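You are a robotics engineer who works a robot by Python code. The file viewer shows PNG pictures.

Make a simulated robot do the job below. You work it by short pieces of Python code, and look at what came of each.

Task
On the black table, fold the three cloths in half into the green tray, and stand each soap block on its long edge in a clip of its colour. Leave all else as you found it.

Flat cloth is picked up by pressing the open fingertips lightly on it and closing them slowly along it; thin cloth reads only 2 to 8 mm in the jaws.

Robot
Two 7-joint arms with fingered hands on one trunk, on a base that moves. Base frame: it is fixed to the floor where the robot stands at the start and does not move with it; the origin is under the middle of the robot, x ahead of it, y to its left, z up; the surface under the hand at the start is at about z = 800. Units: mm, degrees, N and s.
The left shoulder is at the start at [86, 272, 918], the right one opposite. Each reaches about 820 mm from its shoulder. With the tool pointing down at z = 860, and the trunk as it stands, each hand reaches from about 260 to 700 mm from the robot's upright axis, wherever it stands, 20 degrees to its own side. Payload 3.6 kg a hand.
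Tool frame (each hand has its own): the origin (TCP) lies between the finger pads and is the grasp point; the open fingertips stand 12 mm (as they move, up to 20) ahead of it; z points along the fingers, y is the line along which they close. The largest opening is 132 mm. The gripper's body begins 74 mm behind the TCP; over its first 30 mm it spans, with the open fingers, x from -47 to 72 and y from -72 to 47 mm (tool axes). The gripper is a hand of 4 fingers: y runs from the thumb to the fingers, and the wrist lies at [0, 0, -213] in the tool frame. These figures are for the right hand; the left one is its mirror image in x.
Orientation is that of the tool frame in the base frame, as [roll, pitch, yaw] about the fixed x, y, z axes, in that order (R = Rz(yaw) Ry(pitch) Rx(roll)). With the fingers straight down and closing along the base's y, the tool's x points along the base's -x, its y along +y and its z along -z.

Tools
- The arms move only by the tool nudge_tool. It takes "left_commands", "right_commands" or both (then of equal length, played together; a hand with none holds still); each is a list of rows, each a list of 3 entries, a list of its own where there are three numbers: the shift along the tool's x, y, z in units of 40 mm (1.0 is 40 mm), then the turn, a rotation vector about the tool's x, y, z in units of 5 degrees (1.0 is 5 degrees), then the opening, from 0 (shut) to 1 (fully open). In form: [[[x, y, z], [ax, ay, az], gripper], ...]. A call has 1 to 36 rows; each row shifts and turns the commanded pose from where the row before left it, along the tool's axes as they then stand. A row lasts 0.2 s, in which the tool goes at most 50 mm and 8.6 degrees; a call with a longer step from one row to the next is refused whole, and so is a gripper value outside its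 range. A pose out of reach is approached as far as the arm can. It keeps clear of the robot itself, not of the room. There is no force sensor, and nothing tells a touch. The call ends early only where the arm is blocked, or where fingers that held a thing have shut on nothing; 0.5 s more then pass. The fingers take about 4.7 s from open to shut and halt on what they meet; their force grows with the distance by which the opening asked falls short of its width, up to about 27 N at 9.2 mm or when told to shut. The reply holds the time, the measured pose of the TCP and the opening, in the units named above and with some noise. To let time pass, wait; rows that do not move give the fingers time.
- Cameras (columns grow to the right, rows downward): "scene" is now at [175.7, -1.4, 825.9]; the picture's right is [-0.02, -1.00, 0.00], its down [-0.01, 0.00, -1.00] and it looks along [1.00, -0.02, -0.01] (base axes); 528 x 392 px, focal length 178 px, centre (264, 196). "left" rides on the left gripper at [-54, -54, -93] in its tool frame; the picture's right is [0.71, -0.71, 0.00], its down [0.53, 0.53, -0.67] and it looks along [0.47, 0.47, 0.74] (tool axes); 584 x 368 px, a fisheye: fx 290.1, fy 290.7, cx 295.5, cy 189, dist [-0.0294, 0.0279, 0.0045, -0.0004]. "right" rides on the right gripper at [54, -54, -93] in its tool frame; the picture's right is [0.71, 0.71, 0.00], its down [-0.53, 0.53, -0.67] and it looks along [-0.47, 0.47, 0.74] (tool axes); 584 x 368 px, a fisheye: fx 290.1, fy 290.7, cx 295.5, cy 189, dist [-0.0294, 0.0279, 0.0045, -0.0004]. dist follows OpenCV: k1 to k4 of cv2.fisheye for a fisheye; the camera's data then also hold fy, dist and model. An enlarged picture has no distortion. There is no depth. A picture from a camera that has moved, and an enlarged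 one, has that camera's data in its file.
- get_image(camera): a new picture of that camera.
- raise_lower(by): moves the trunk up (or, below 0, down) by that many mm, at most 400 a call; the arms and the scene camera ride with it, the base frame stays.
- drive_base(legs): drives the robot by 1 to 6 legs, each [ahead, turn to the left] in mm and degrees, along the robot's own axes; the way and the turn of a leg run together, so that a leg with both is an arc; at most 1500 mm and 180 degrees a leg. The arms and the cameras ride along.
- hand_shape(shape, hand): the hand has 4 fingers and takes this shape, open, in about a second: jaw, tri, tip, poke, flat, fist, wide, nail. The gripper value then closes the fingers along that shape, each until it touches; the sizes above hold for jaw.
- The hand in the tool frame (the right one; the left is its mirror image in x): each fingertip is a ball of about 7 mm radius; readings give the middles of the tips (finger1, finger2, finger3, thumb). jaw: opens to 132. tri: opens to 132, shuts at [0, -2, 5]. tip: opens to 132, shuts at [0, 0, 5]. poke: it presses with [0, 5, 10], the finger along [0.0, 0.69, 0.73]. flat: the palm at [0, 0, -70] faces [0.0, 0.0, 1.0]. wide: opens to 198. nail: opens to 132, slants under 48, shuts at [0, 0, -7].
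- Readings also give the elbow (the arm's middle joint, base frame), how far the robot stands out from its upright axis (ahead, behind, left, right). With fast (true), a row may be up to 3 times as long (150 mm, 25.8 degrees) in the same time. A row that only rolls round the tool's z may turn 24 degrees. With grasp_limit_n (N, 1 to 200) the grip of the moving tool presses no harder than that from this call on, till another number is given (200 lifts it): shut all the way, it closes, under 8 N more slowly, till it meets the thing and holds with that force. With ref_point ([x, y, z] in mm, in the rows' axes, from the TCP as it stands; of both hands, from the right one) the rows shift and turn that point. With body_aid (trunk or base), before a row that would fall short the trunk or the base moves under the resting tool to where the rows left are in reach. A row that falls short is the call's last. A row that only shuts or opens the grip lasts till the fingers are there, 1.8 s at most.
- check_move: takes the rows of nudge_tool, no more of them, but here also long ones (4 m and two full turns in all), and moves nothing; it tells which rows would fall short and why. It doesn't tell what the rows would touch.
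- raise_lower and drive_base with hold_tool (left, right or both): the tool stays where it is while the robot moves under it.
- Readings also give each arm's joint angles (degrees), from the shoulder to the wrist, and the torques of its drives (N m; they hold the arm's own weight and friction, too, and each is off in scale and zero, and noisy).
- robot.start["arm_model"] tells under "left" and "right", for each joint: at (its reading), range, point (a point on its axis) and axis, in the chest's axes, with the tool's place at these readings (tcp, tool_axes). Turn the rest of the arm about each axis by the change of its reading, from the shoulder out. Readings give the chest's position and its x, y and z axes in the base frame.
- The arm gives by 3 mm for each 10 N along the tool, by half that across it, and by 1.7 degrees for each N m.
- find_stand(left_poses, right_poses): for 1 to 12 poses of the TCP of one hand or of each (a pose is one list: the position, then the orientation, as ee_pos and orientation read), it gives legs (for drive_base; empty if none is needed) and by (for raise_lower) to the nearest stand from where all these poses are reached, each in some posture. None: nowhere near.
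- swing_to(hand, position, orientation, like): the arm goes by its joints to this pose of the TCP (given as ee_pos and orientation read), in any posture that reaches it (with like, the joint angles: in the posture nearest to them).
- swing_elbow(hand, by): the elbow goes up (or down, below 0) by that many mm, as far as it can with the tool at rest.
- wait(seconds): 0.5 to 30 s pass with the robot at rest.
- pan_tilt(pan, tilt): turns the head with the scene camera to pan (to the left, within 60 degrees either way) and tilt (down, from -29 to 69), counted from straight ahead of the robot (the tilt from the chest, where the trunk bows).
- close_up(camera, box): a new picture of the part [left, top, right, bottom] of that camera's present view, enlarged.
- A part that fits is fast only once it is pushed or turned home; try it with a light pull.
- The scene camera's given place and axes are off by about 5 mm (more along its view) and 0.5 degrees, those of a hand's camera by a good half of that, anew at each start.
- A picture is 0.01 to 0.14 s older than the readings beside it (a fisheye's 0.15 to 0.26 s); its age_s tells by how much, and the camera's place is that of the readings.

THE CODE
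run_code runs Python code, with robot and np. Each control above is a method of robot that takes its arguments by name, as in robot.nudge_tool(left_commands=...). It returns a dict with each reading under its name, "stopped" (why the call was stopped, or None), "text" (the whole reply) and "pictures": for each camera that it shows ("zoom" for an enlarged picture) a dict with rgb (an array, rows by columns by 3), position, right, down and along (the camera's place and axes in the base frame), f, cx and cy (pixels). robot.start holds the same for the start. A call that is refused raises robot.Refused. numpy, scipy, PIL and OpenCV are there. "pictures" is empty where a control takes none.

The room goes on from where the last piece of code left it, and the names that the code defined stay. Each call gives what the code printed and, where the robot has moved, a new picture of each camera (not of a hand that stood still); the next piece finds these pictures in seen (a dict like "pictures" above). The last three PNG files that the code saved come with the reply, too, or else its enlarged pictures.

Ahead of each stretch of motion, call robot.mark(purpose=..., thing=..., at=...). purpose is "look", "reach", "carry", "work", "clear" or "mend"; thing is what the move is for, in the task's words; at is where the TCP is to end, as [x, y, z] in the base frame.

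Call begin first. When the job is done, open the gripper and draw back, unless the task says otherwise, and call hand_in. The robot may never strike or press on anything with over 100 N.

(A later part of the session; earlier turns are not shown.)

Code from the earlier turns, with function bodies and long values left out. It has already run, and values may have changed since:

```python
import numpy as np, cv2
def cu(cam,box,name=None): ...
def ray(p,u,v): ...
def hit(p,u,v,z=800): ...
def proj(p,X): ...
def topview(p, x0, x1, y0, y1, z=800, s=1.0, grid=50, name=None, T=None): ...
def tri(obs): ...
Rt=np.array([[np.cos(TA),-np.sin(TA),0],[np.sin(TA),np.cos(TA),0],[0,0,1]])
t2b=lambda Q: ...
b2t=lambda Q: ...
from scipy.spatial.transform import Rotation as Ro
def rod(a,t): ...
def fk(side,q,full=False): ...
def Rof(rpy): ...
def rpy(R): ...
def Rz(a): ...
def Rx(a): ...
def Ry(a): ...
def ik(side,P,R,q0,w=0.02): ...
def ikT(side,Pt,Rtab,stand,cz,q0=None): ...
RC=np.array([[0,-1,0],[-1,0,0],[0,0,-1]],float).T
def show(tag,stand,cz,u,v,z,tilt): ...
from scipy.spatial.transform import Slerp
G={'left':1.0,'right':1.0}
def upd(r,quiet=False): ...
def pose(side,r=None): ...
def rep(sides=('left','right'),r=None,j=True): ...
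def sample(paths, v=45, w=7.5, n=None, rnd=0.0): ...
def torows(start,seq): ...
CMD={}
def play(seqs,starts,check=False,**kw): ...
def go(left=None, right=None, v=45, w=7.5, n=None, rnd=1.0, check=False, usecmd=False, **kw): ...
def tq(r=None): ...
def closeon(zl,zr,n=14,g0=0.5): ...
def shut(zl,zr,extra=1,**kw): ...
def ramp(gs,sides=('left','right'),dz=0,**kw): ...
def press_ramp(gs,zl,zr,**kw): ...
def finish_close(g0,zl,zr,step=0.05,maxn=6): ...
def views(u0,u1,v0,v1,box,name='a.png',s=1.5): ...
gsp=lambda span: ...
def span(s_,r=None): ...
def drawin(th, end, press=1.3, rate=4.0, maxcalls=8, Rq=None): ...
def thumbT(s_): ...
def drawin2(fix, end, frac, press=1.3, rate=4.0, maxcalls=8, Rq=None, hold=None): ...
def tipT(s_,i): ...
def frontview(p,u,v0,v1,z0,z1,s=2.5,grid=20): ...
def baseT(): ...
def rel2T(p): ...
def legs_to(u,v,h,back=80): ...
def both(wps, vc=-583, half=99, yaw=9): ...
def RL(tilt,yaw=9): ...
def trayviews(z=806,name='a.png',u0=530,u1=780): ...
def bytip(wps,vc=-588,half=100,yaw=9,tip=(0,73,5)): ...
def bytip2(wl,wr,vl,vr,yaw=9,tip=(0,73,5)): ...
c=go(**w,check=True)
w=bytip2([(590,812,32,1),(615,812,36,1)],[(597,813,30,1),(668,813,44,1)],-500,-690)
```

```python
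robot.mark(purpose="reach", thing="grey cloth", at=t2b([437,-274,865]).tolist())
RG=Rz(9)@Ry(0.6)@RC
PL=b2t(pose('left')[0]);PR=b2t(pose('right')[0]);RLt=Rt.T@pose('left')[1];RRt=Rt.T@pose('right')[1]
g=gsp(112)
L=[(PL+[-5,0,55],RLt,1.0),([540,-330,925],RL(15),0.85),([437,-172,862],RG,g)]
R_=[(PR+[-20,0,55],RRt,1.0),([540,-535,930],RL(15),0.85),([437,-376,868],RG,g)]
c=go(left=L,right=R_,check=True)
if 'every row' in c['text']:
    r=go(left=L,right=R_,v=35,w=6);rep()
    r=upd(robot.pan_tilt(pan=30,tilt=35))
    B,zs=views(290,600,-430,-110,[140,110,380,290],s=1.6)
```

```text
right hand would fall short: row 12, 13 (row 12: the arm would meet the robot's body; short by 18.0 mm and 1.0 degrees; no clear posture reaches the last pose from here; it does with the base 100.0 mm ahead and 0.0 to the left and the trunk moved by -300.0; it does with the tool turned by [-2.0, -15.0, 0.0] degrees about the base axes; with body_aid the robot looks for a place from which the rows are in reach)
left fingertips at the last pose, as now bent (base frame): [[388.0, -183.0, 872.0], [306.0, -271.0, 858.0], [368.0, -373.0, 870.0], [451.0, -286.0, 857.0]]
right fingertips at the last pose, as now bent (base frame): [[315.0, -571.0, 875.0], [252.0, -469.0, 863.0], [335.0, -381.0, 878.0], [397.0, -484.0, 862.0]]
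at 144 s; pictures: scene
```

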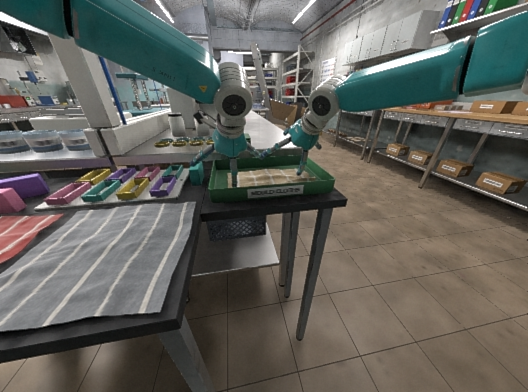

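```python
def preturn(wp,dh):
    u,v,h=baseT();c=np.array([u,v,0.]);P,R,g=wp
    return (c+Rz(-dh)@(np.array(P,float)-c),Rz(-dh)@R,g)
L=[(PL+[-5,0,55],RLt,1.0),preturn(([437,-172,900],RG,g),20)]
R_=[(PR+[-20,0,55],RRt,1.0),preturn(([437,-376,906],RG,g),20)]
print(L[1][0],R_[1][0])
c=go(left=L,right=R_,check=True)
if 'every row' in c['text']:
    r=go(left=L,right=R_,v=35,w=6)
    r=upd(robot.drive_base(legs=[[0,20]]));rep()
    r=upd(robot.pan_tilt(pan=14,tilt=35))
    B,zs=views(290,600,-430,-110,[160,130,390,300],s=1.6)
```

```text
[ 512.3 -333.4  900. ] [ 442.5 -525.1  906. ]
every row is in reach
left fingertips at the last pose, as now bent (base frame): [[451.0, -368.0, 910.0], [344.0, -423.0, 895.0], [367.0, -540.0, 907.0], [474.0, -486.0, 895.0]]
right fingertips at the last pose, as now bent (base frame): [[249.0, -707.0, 913.0], [225.0, -590.0, 901.0], [333.0, -535.0, 916.0], [356.0, -654.0, 900.0]]
left T [ 435.1 -186.5  900.7] rpyT [179.7   0.5 -80.5] w 97.3 ('q', [92.7, 56.7, -93.8, 101.8, -81.9, 72.0, 60.5])
right T [ 435.4 -391.1  906. ] rpyT [179.5   0.1 -80.6] w 98.4 ('q', [86.4, 19.5, -72.1, 85.0, 85.7, -90.0, -97.4])
t 148.8 base T [  17.8 -481.9] 10.3 chest [-101.7, -471.3, 1130.3]
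at 150 s; pictures: scene, right, left, b.png, a.png
```

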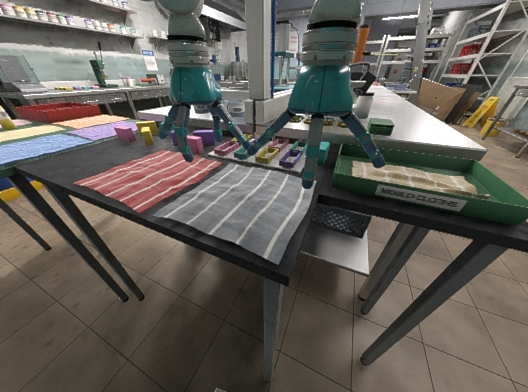

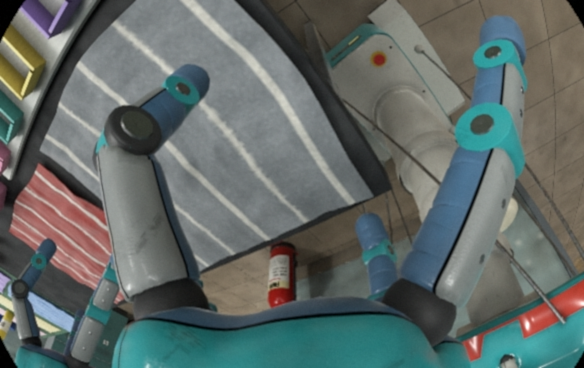

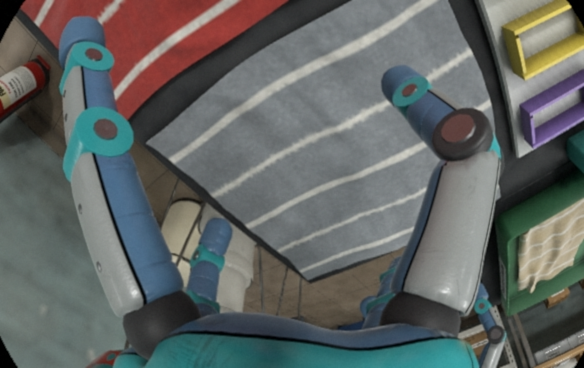

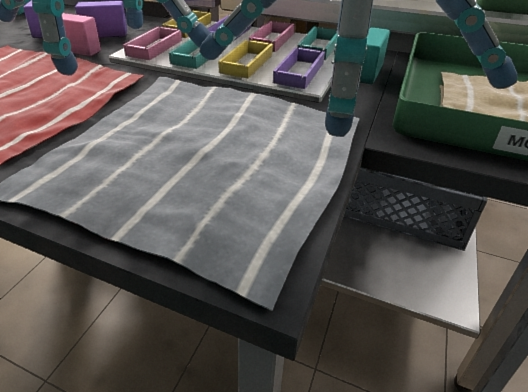

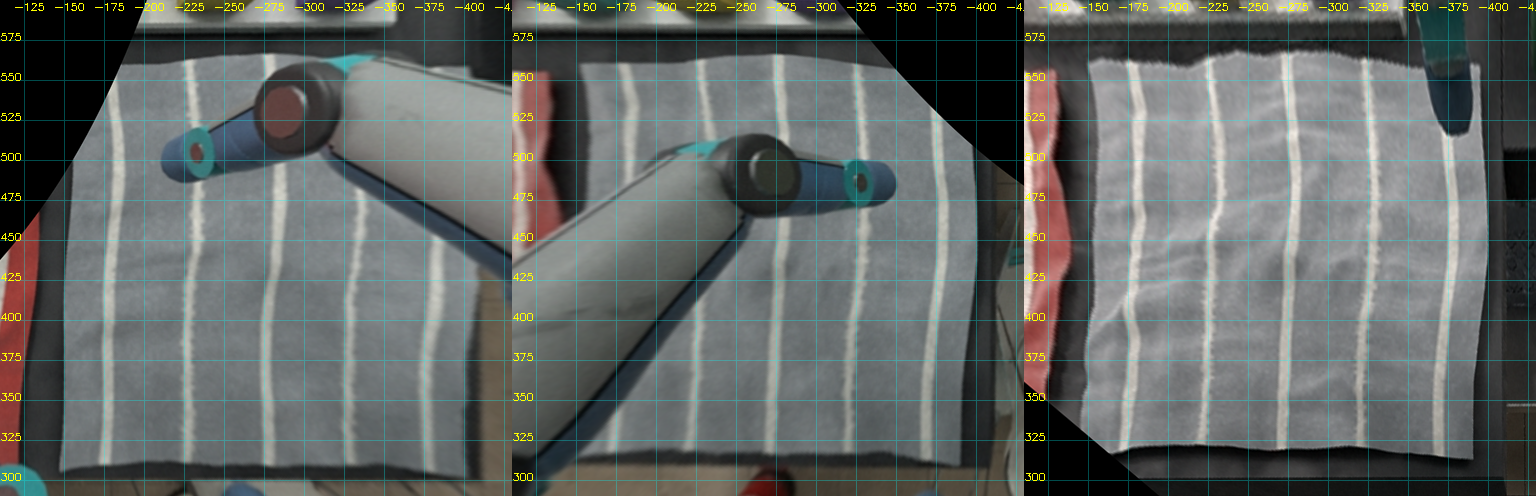

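```python
RG=Rz(8)@Ry(0.6)@RC
robot.mark(purpose="reach", thing="grey cloth", at=t2b([435,-276,813]).tolist())
r=go(left=[([434.5,-177,835],RG,g),([434.5,-177,810.5],RG,g)],right=[([435,-375,840],RG,g),([435,-375,816],RG,g)],v=14);tq()
print(r['left_fingertips'],r['right_fingertips'])
```

```text
left meas-cmd [-0.9  1.8  0.4] z 810.9 w 97.3 tips [-0.2, 56.4, 4.3] [-0.6, -56.4, 5.7] tq [12.25, 4.97, 4.54, -0.61, 0.23, 0.15, 0.44]
right meas-cmd [-1.1  1.2  0.5] z 816.5 w 98.4 tips [-0.1, 55.8, 5.4] [-0.4, -55.9, 6.4] tq [14.74, 2.84, 4.41, 0.95, 0.03, -0.02, -0.07]
[[-96.4, 0.0, -8.8], [-0.2, 56.4, 4.3], [89.9, 0.4, -4.4], [-0.6, -56.4, 5.7]] [[96.1, -0.3, -10.3], [-0.1, 55.8, 5.4], [-95.3, 1.0, -8.6], [-0.4, -55.9, 6.4]]
at 152 s; pictures: scene, right, left
```

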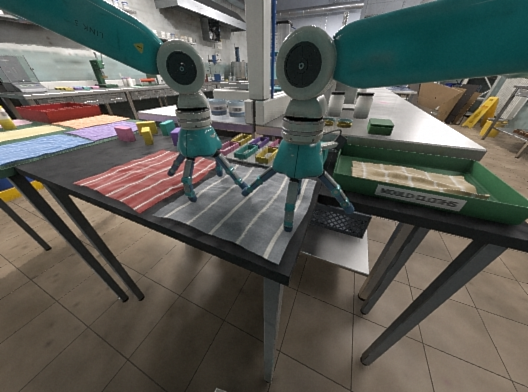

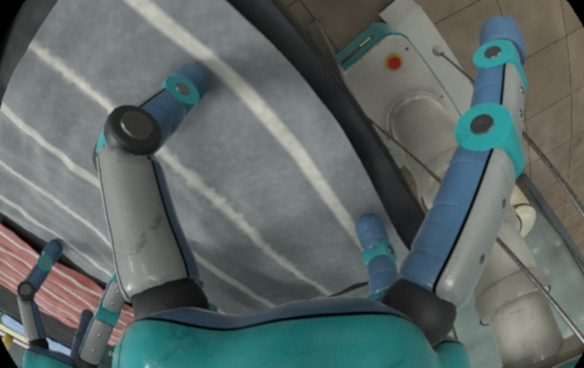

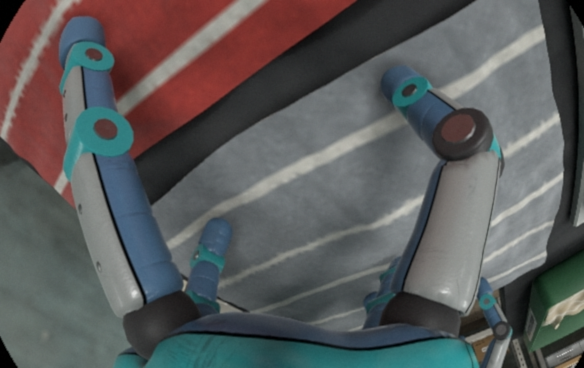

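```python
def squeeze_to(end,dz=None,rate=4.0,sides=('left','right'),maxcalls=6,zt=None):
    for k in range(maxcalls):
        sp={s_:span(s_) for s_ in sides}
        n=int(np.ceil(max(sp[s_]-end-(4 if k else 0) for s_ in sides)/rate))
        if k and n<1: break
        n=max(n,1);seqs={};starts={}
        for s_ in sides:
            P,R=CMD[s_];starts[s_]=(P,R);o=[]
            for i in range(n+1):
                s=sp[s_]+(min(end,sp[s_])-sp[s_])*i/n
                P2=P.copy();P2[2]=zt[s_]+0.15*(1-i/n)
                o.append((P2,R,max(0,gsp(s+(1 if i==0 else 0)))))
            seqs[s_]=o
        r=play(seqs,starts)
        print(r['t'],[round(span(s_),1) for s_ in sides],[r[s_+'_grip_width'] for s_ in sides])
        if not r['stopped']: break
        for s_ in sides: CMD[s_]=pose(s_)
    return r
robot.mark(purpose="work", thing="grey cloth", at=t2b([435,-276,812]).tolist())
ZT={'left':809.5,'right':815.0}
r=squeeze_to(86,zt=ZT);tq()
B,zs=views(290,600,-430,-110,[160,150,330,275],s=1.6)
```

```text
STOPPED: stopped in row 5 (right hand): the held thing left the tool; the commanded pose is now the measured one
155.3 [106.7, 98.1] [92.9, 85.5]
STOPPED: stopped in row 3 (left hand): the held thing left the tool; the commanded pose is now the measured one
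157.4 [108.7, 96.6] [96.2, 82.5]
STOPPED: stopped in row 6 (left hand): the held thing left the tool; the commanded pose is now the measured one
162.1 [92.4, 89.0] [78.4, 77.0]
STOPPED: stopped in row 2 (left hand): the held thing left the tool; the commanded pose is now the measured one
164.1 [84.8, 67.0] [71.8, 58.5]
left meas-cmd [0. 0. 0.] z 810.7 w 71.8 tips [-0.4, 41.8, 5.6] [0.3, -43.0, 5.2] tq [12.28, 5.0, 4.18, -0.89, 0.34, 0.29, 0.34]
right meas-cmd [0. 0. 0.] z 815.7 w 58.5 tips [0.1, 30.7, 4.7] [0.4, -36.3, 4.1] tq [14.25, 2.64, 4.7, 0.64, 0.07, -0.06, -0.12]
at 165 s; pictures: scene, right, left, b.png, a.png
```

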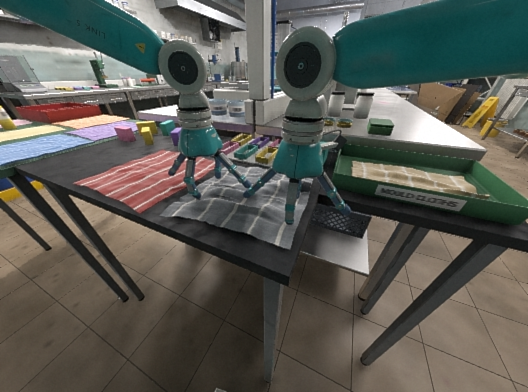

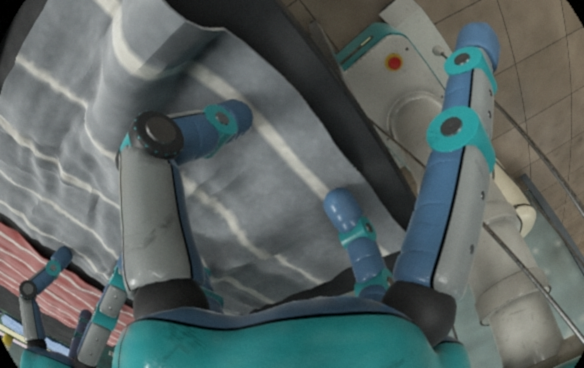

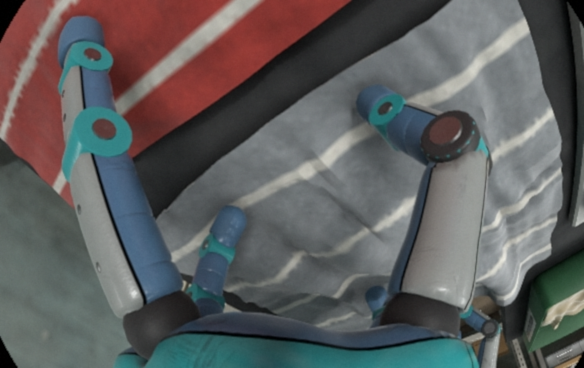

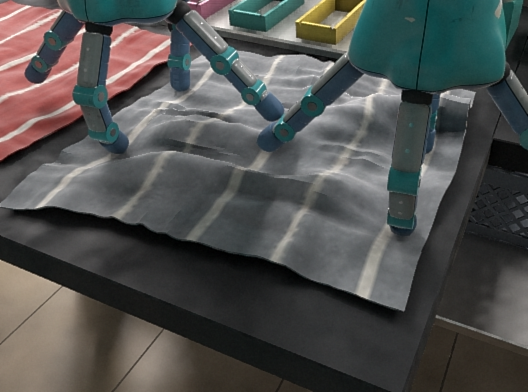

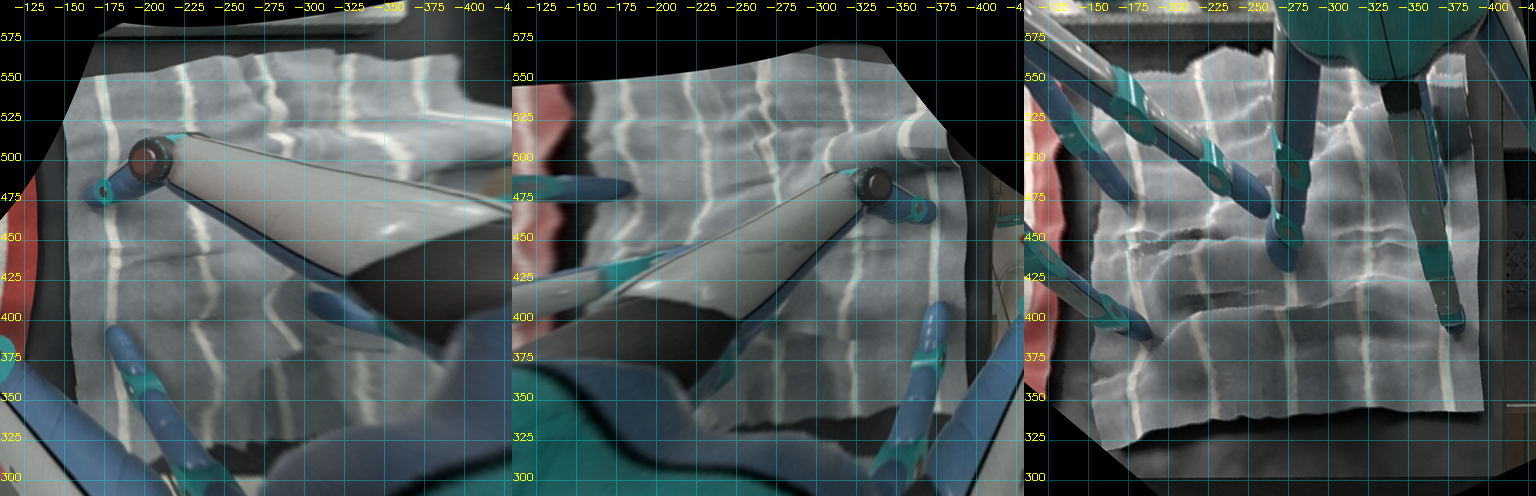

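```python
ZT={'left':809.7,'right':815.0}
r=squeeze_to(62,zt=ZT,sides=('left',),maxcalls=3,rate=5);tq()
B,zs=views(290,600,-430,-110,[160,150,330,275],s=1.6)
```

```text
STOPPED: stopped in row 3 (left hand): the held thing left the tool; the commanded pose is now the measured one
165.8 [66.3] [84.0]
176.1 [75.3] [61.4]
left meas-cmd [ 0.5 -0.1  1.5] z 811.2 w 61.4 tips [-0.7, 37.5, 4.6] [-0.1, -37.8, 5.4] tq [11.95, 4.89, 3.82, -0.48, 0.11, 0.15, 0.43]
right meas-cmd [-0.7 -0.1  0.8] z 816.5 w 71.8 tips [-0.2, 42.3, 5.1] [-0.1, -42.7, 5.6] tq [14.45, 3.01, 4.73, 0.42, -0.08, -0.1, -0.08]
at 176 s; pictures: scene, right, left, b.png, a.png
```

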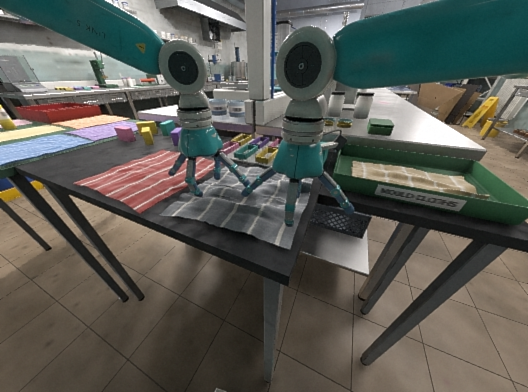

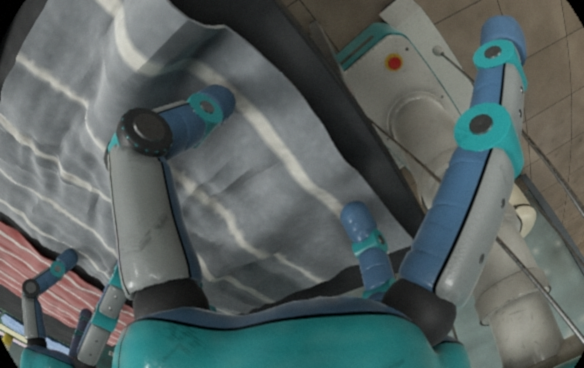

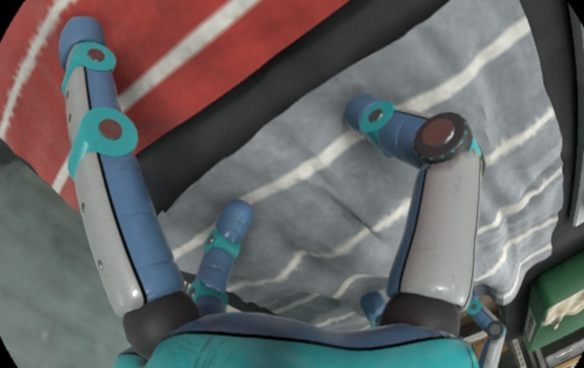

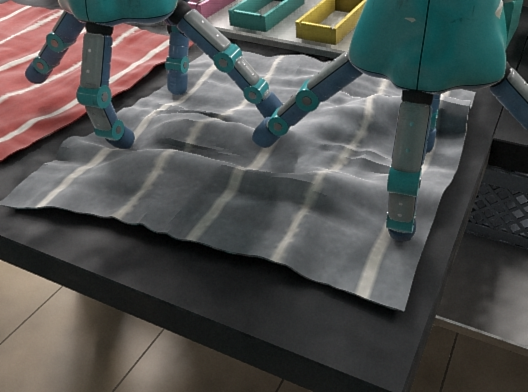

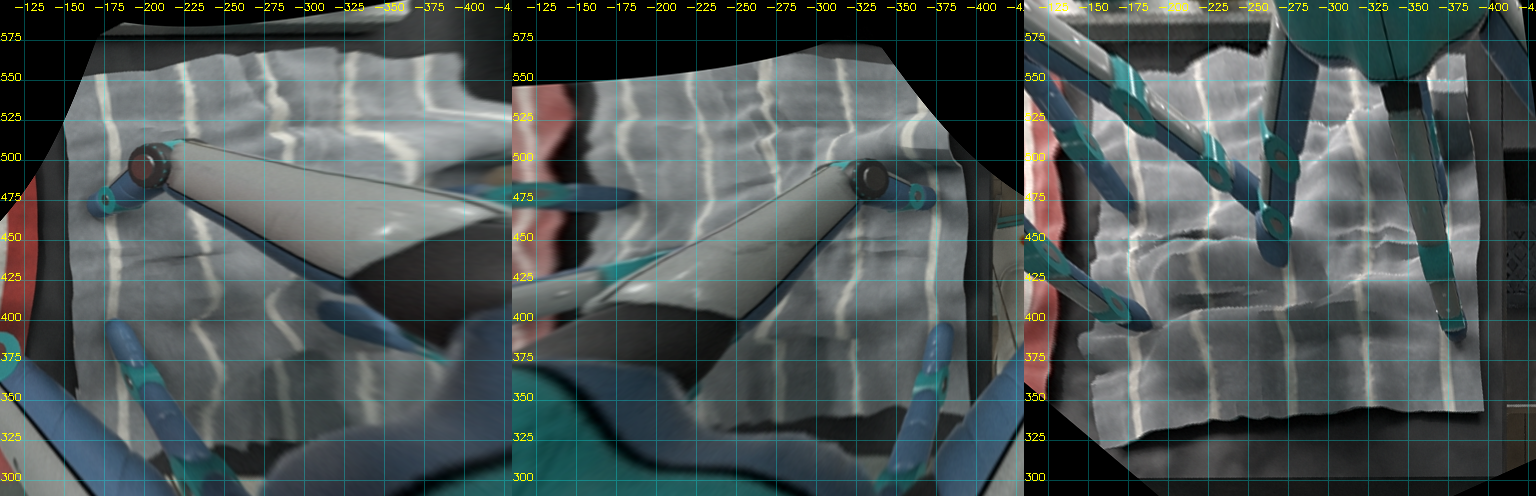

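```python
ZT0={'left':806.2,'right':811.6}   # height of a fingertip's middle at firm touch on the table
def RT_(tilt,yaw=8): return Rz(yaw)@Ry(-tilt)@RC
def tipwp(s_,u,v,dz,tilt,sp,which='thumb',yaw=8,z0=None):
    R=RT_(tilt,yaw);t=np.array([0,(-1 if which=='thumb' else 1)*sp/2,5.])
    z0=ZT0[s_] if z0 is None else z0
    return (np.array([u,v,z0+dz])-R@t,R,max(0,gsp(sp)))
robot.mark(purpose="mend", thing="grey cloth", at=t2b([446,-276,816]).tolist())
tl,tr=tipT('left',3),tipT('right',3);print(tl,tr)
r=go(left=[tipwp('left',*tl,12,-2,78),tipwp('left',467,-172,12,-4,76),tipwp('left',467,-172,-1.3,-4,76)],
     right=[tipwp('right',*tr,20,-2,86),tipwp('right',499,-370,22,-4,76),tipwp('right',499,-370,-1.3,-4,76)],v=8,rnd=0.4);tq()
robot.mark(purpose="work", thing="grey cloth", at=t2b([415,-276,816]).tolist())
r=go(left=[tipwp('left',443,-172,-1.3,-4,76)],right=[tipwp('right',467,-370,-1.3,-4,76)],v=5,usecmd=True);tq()
B,zs=views(290,600,-430,-110,[160,150,330,275],s=1.6)
```

```text
[ 472.6 -171.3] [ 475.6 -368.3]
left meas-cmd [ 0.7 -0.2  0.4] z 812.9 w 59.9 tips [-0.1, 37.8, 5.6] [-1.6, -37.3, 5.1] tq [11.72, 5.2, 3.46, -0.58, 0.23, 0.29, 0.42]
right meas-cmd [0.1 0.3 0.8] z 818.7 w 62.5 tips [-0.7, 38.3, 5.5] [0.5, -37.9, 4.8] tq [14.62, 3.67, 4.0, 0.99, 0.01, -0.03, 0.0]
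left meas-cmd [ 1.1 -0.6  1.1] z 813.6 w 63.3 tips [-0.2, 38.5, 5.2] [0.0, -39.7, 5.8] tq [10.57, 4.54, 2.89, -0.21, 0.51, 0.48, 0.38]
right meas-cmd [0.3 0.1 0.8] z 818.7 w 61.8 tips [-0.7, 38.3, 5.5] [0.1, -36.7, 5.0] tq [13.75, 3.06, 3.94, 1.13, 0.31, -0.16, -0.06]
at 181 s; pictures: scene, right, left, b.png, a.png
```

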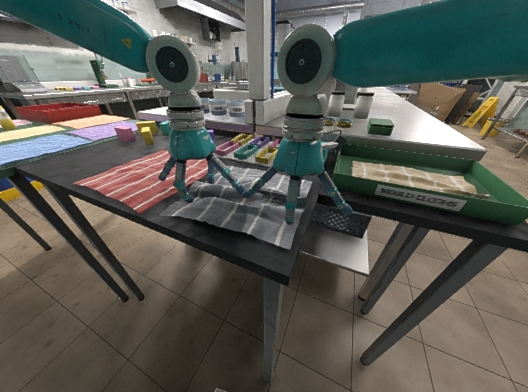

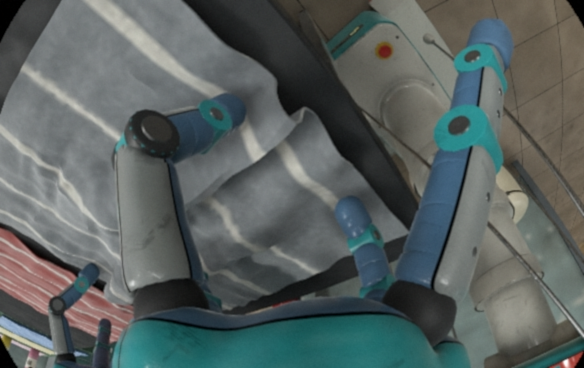

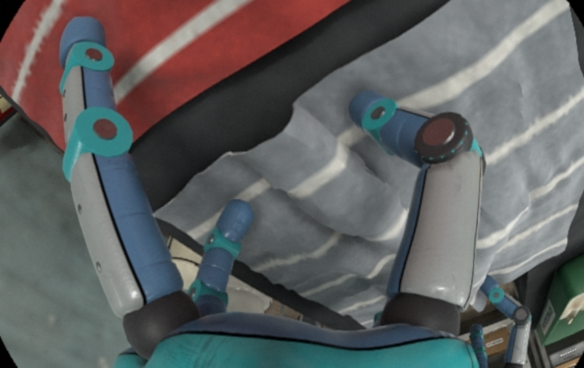

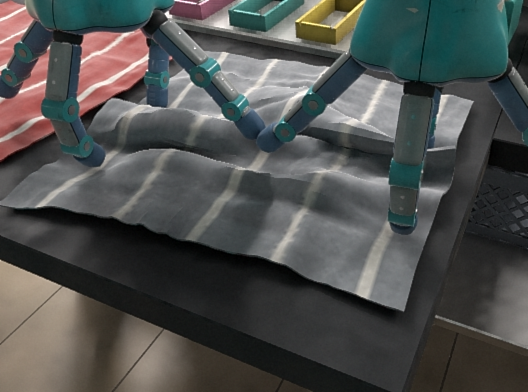

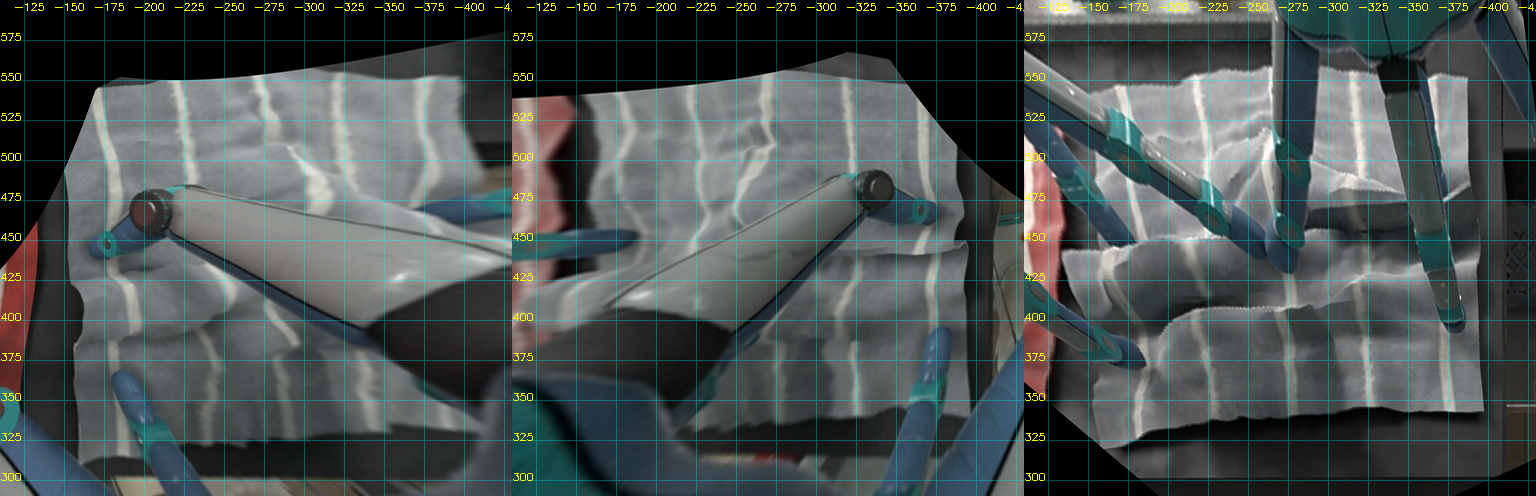

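```python
z1=cu('right',[190,20,430,260],'a.png')
z2=cu('left',[140,40,380,280],'b.png')
z3=cu('scene',[160,160,250,228],'c.png')
```

```text
at 181 s; pictures: a.png, b.png, c.png
```

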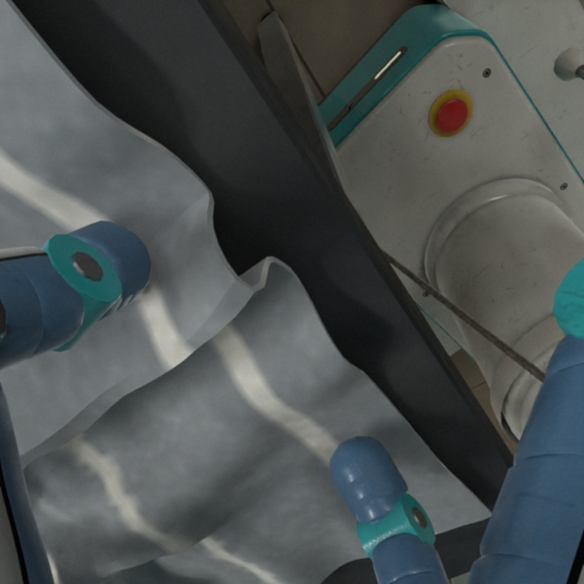

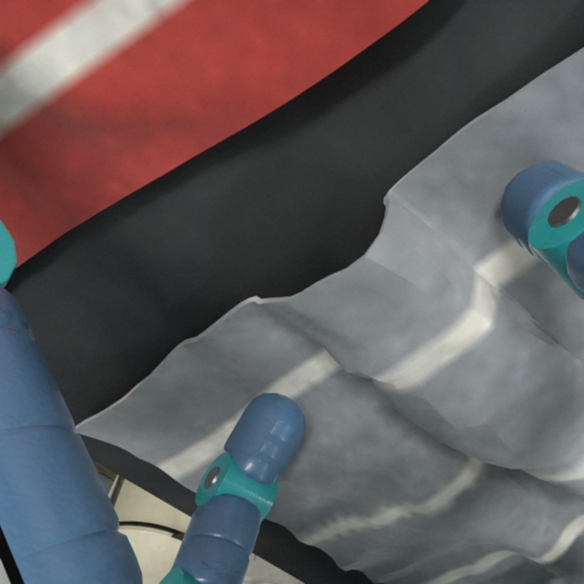

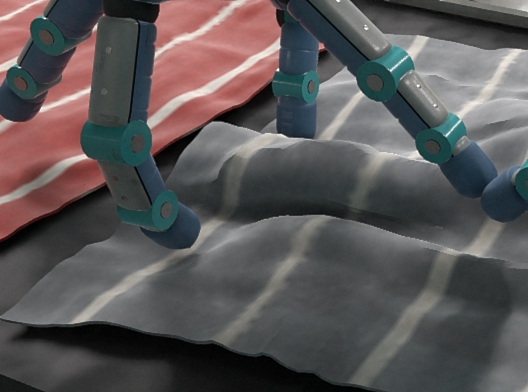

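```python
def hitv(p,px,py,v):
    o,d=ray(p,px,py);o=b2t(o);d=b2t(d);return o+d*(v-o[1])/d[1]
def prof(p,pts,z):
    a=b2t(hit(p,*pts[0],z));b=b2t(hit(p,*pts[-1],z));print('ends',a,b,'cam',b2t(p['position']))
    out=[]
    for q in pts:
        X=b2t(hit(p,*q,z))
        for k in range(4):
            v=a[1]+(b[1]-a[1])*(X[0]-a[0])/(b[0]-a[0]);X=hitv(p,*q,v)
        out.append(X)
    out=np.array(out);s=np.r_[0,np.cumsum(np.linalg.norm(np.diff(out,axis=0),axis=1))]
    for q,X,si in zip(pts,out,s): print(q,X,round(si))
prof(z2,[(75,430),(130,392),(183,342),(252,298),(290,298),(365,258),(383,225),(388,198),(470,122),(583,48)],802)
prof(z1,[(490,512),(430,450),(350,362),(325,335),(300,280),(270,260),(262,285),(240,275),(215,235),(210,195),(165,150),(100,105),(15,0)],807)
```

```text
ends [ 309.9 -160.4  802. ] [ 462.  -153.3  802. ] cam [ 457.9 -115.9  902.1]
(75, 430) [ 309.9 -160.4  802. ] 0
(130, 392) [ 338.4 -159.   803.9] 29
(183, 342) [ 357.9 -158.1  798.3] 49
(252, 298) [ 384.7 -156.9  802.5] 76
(290, 298) [ 399.4 -156.2  814.5] 95
(365, 258) [ 418.8 -155.3  819.1] 115
(383, 225) [ 422.3 -155.1  812.2] 123
(388, 198) [ 423.  -155.1  803.4] 132
(470, 122) [ 441.4 -154.2  797.7] 151
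(583, 48) [ 462.  -153.3  802. ] 172
ends [ 339.3 -396.3  807. ] [ 502.2 -388.4  807. ] cam [ 496.6 -419.6  906.6]
(490, 512) [ 339.3 -396.3  807. ] 0
(430, 450) [ 378.8 -394.4  808.6] 40
(350, 362) [ 416.5 -392.5  807.5] 77
(325, 335) [ 426.3 -392.1  807.4] 87
(300, 280) [ 432.7 -391.8  793.3] 103
(270, 260) [ 444.3 -391.2  800.2] 116
(262, 285) [ 448.3 -391.   814.7] 131
(240, 275) [ 454.7 -390.7  819.5] 139
(215, 235) [ 461.  -390.4  814.5] 147
(210, 195) [ 462.3 -390.3  800.6] 161
(165, 150) [ 473.7 -389.8  802.5] 173
(100, 105) [ 486.3 -389.2  811.5] 188
(15, 0) [ 502.2 -388.4  807. ] 205
at 181 s; pictures: none, as the robot has not moved
```

```python
tl,tr=tipT('left',3),tipT('right',3);print(tl,tr)
def seqlerp(a,b,n):
    sl=Slerp([0,1],Ro.from_matrix([a[1],b[1]]))
    return [(t2b(a[0]+(b[0]-a[0])*i/n),Rt@sl(i/n).as_matrix(),a[2]+(b[2]-a[2])*i/n) for i in range(1,n+1)]
def chain(wps,ns):
    o=[]
    for a,b,n in zip(wps[:-1],wps[1:],ns): o+=seqlerp(a,b,n)
    return o
def cmdT(s_): return (b2t(CMD[s_][0]),Rt.T@CMD[s_][1],G[s_])
Lw=[cmdT('left'),tipwp('left',*tl,22,-2,76),tipwp('left',397,-181,22,2,63,'f2'),tipwp('left',397,-181,-1.2,2,63,'f2')]
Rw=[cmdT('right'),tipwp('right',*tr,-1.0,-6,66),tipwp('right',*tr,-1.0,-6,46),tipwp('right',*tr,-1.0,-3,46)]
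r=play({'left':chain(Lw,[3,4,4]),'right':chain(Rw,[3,4,4])},dict(CMD));tq()
print([tipT(s_,i) for s_ in ('left','right') for i in (1,3)])
B,zs=views(290,600,-430,-110,[160,150,330,275],s=1.6)
```

```text
[ 445.8 -172.4] [ 466.1 -370.2]
left meas-cmd [-0.   0.8  0.9] z 812.0 w 48.5 tips [0.4, 31.0, 4.9] [-0.1, -31.4, 6.1] tq [11.22, 3.95, 4.16, -0.96, 0.07, -0.08, 0.36]
right meas-cmd [0.2 0.6 0.2] z 817.0 w 13.7 tips [1.2, 9.8, 2.5] [0.1, -12.4, 3.8] tq [14.56, 2.87, 4.41, 0.47, 0.07, -0.2, -0.13]
[array([ 397.5, -180.5]), array([ 459.2, -171.3]), array([ 434.2, -375.4]), array([ 455.9, -371.3])]
at 184 s; pictures: scene, right, left, b.png, a.png
```

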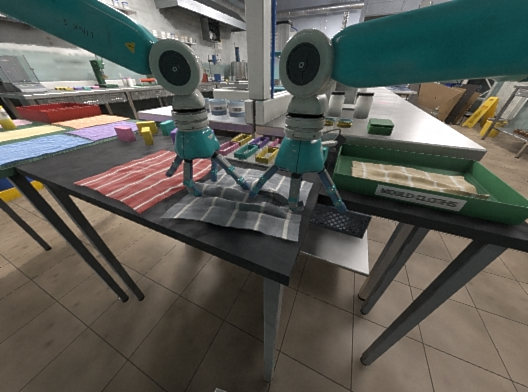

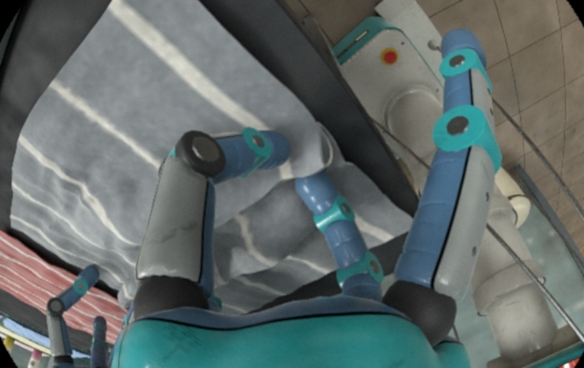

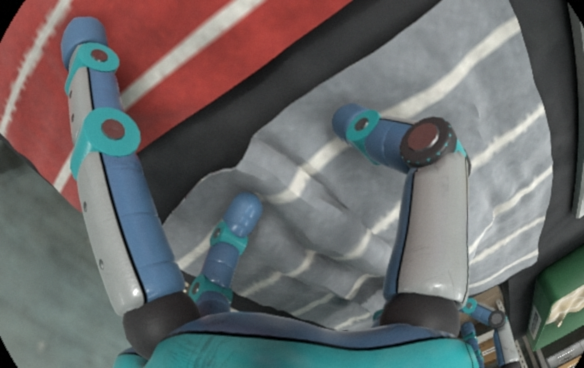

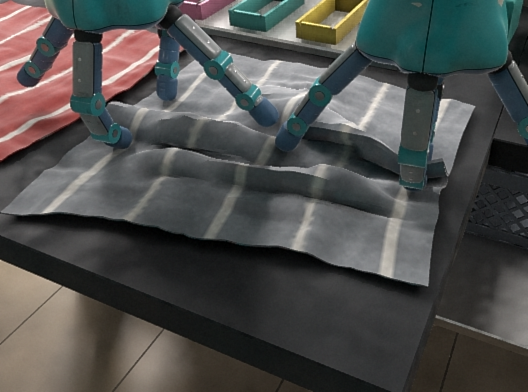

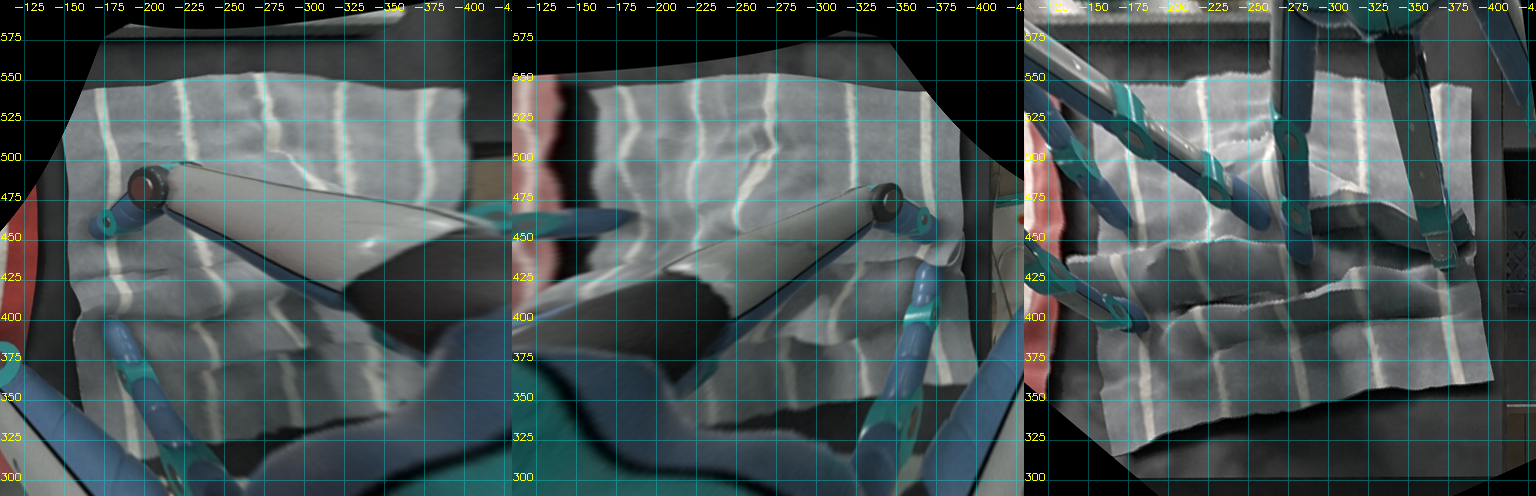

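```python
tl=tipT('left',3)
Lw=[cmdT('left'),tipwp('left',tl[0],tl[1],0.2,1.5,40),tipwp('left',tl[0],tl[1],-0.3,0.5,14)]
Ls=chain(Lw,[7,7])
P,R=CMD['right']
r=play({'left':Ls,'right':[(P,R,0.0)]*len(Ls)},dict(CMD));tq()
print([tipT(s_,i) for s_ in ('left','right') for i in (1,3)])
B,zs=views(290,600,-430,-110,[160,150,330,275],s=1.6)
```

```text
left meas-cmd [-0.9 -0.5  1.3] z 812.1 w 0.0 tips [0.7, 7.7, 6.0] [-0.4, -0.7, 6.5] tq [11.92, 4.0, 4.28, -1.69, -0.42, -0.46, 0.37]
right meas-cmd [0.  0.4 0.2] z 817.0 w 11.8 tips [-0.5, 3.9, 0.4] [0.6, -5.1, 0.8] tq [14.69, 3.1, 4.7, 0.68, 0.06, -0.16, -0.08]
[array([ 443.9, -174.5]), array([ 452.1, -172.3]), array([ 439.7, -373. ]), array([ 448.7, -372.9])]
at 188 s; pictures: scene, left, b.png, a.png
```

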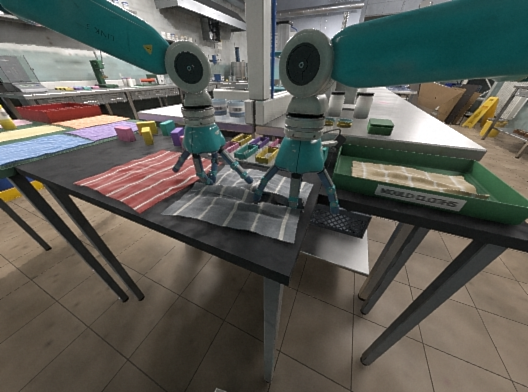

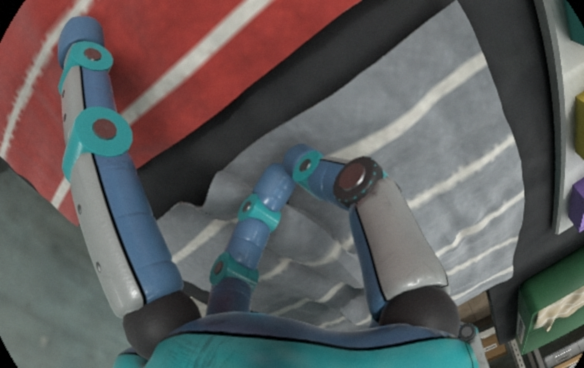

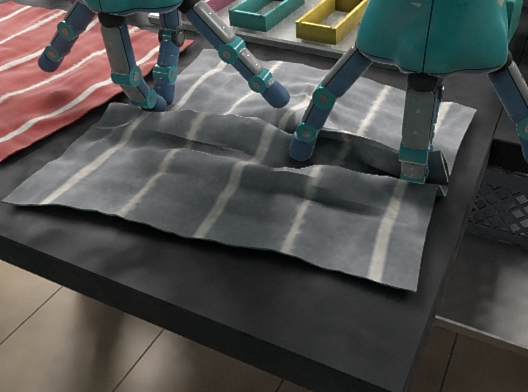

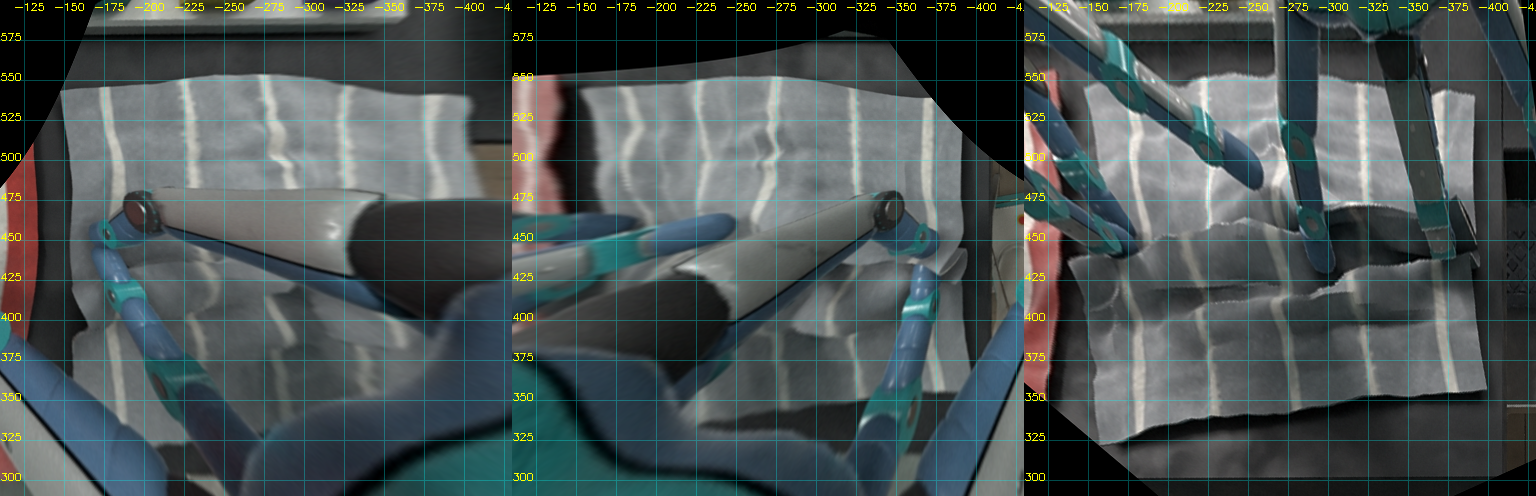

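```python
robot.mark(purpose="mend", thing="grey cloth", at=t2b([430,-178,835]).tolist())
a=cmdT('left');b=cmdT('right')
Lw=[a,(a[0]+[0,0,25],a[1],0.0),(np.array([430,-178,838.]),RT_(0),gsp(80))]
Rw=[b,(b[0]+[-2,0,15],b[1],0.0),(np.array([440,-372,880.]),RT_(0),0.0)]
r=play({'left':chain(Lw,[3,11]),'right':chain(Rw,[3,11])},dict(CMD));tq()
B,zs=views(290,600,-430,-110,[160,130,330,260],s=1.6)
```

```text
left meas-cmd [-1.   0.2 -1.9] z 836.1 w 64.8 tips [-0.1, 38.8, 6.3] [-0.4, -40.3, 4.8] tq [13.36, 5.24, 5.17, -0.71, 0.11, 0.29, 0.4]
right meas-cmd [ 0.2 -0.9  0.5] z 880.5 w 11.8 tips [0.2, 5.6, 1.5] [0.6, -5.1, 0.8] tq [14.97, 4.25, 5.04, 0.33, 0.05, -0.13, -0.14]
at 191 s; pictures: scene, right, left, b.png, a.png
```

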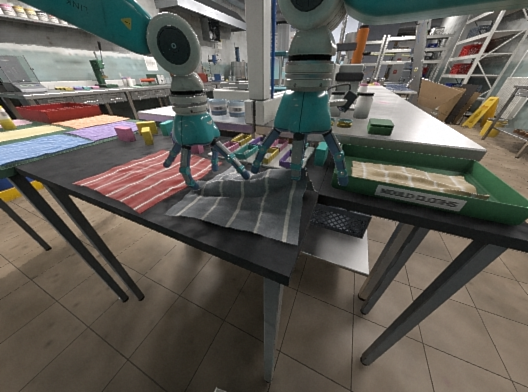

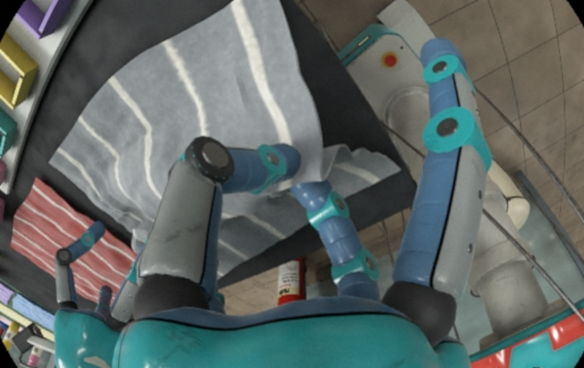

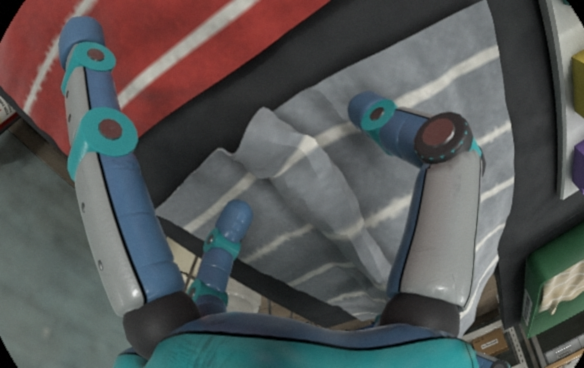

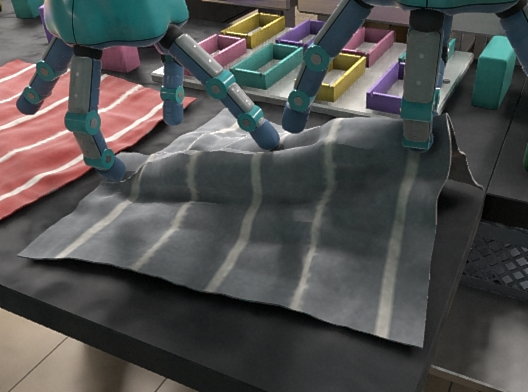

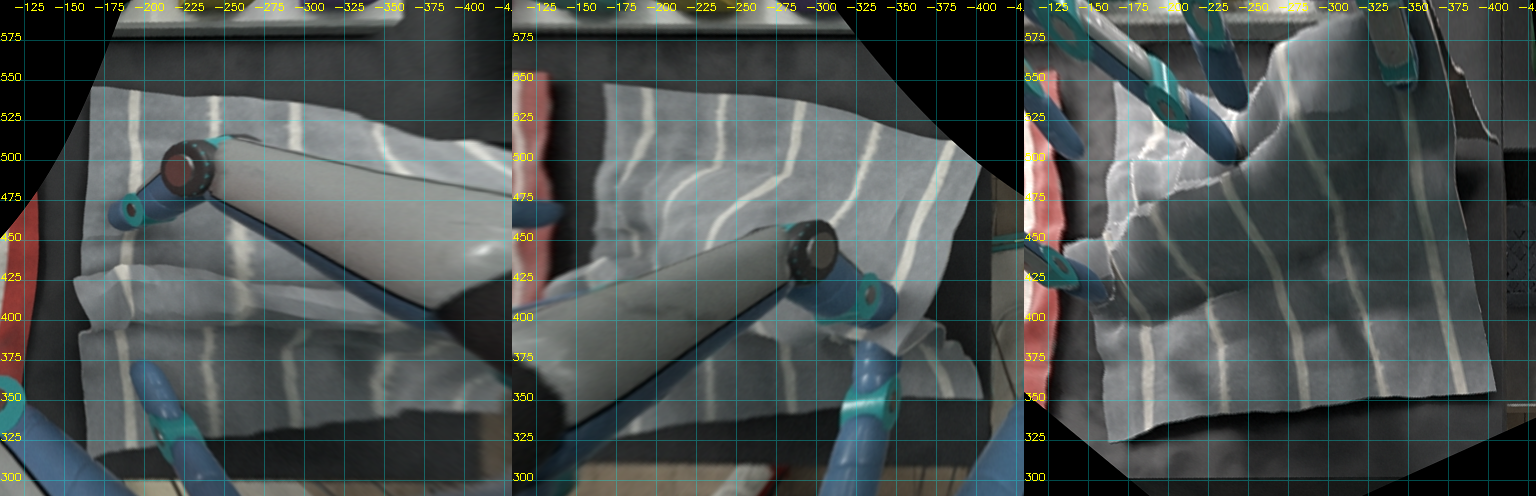

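```python
robot.mark(purpose="work", thing="grey cloth", at=t2b([412,-184,815]).tolist())
ZT0['left']=806.5
CMD['left']=pose('left')
r=go(left=[tipwp('left',472,-181,8,-4,80),tipwp('left',472,-181,-0.3,-4,80)],v=6,rnd=0,usecmd=True);tq()
r=go(left=[tipwp('left',447,-181,-0.3,-4,80)],v=5,usecmd=True);tq()
B,zs=views(290,600,-430,-110,[160,150,260,225],s=1.6)
```

```text
left meas-cmd [0.3 0.3 0.1] z 814.1 w 64.8 tips [-0.1, 38.8, 6.3] [-0.4, -40.3, 4.8] tq [12.92, 4.6, 4.96, -1.0, 0.18, 0.17, 0.35]
right meas-cmd [ 0.2 -0.7  0.3] z 880.3 w 11.8 tips [0.2, 5.6, 1.5] [0.6, -5.1, 0.8] tq [15.16, 3.8, 4.73, 0.29, 0.01, -0.12, -0.06]
left meas-cmd [0.7 0.4 0.2] z 814.2 w 65.1 tips [-0.1, 38.8, 6.3] [-0.2, -40.3, 5.9] tq [12.45, 4.62, 5.17, -0.93, 0.23, 0.22, 0.39]
right meas-cmd [ 0.2 -0.8  0.3] z 880.3 w 11.8 tips [0.2, 5.6, 1.5] [0.6, -5.1, 0.8] tq [15.03, 4.05, 4.94, 0.58, -0.01, -0.15, -0.07]
at 194 s; pictures: scene, left, b.png, a.png
```

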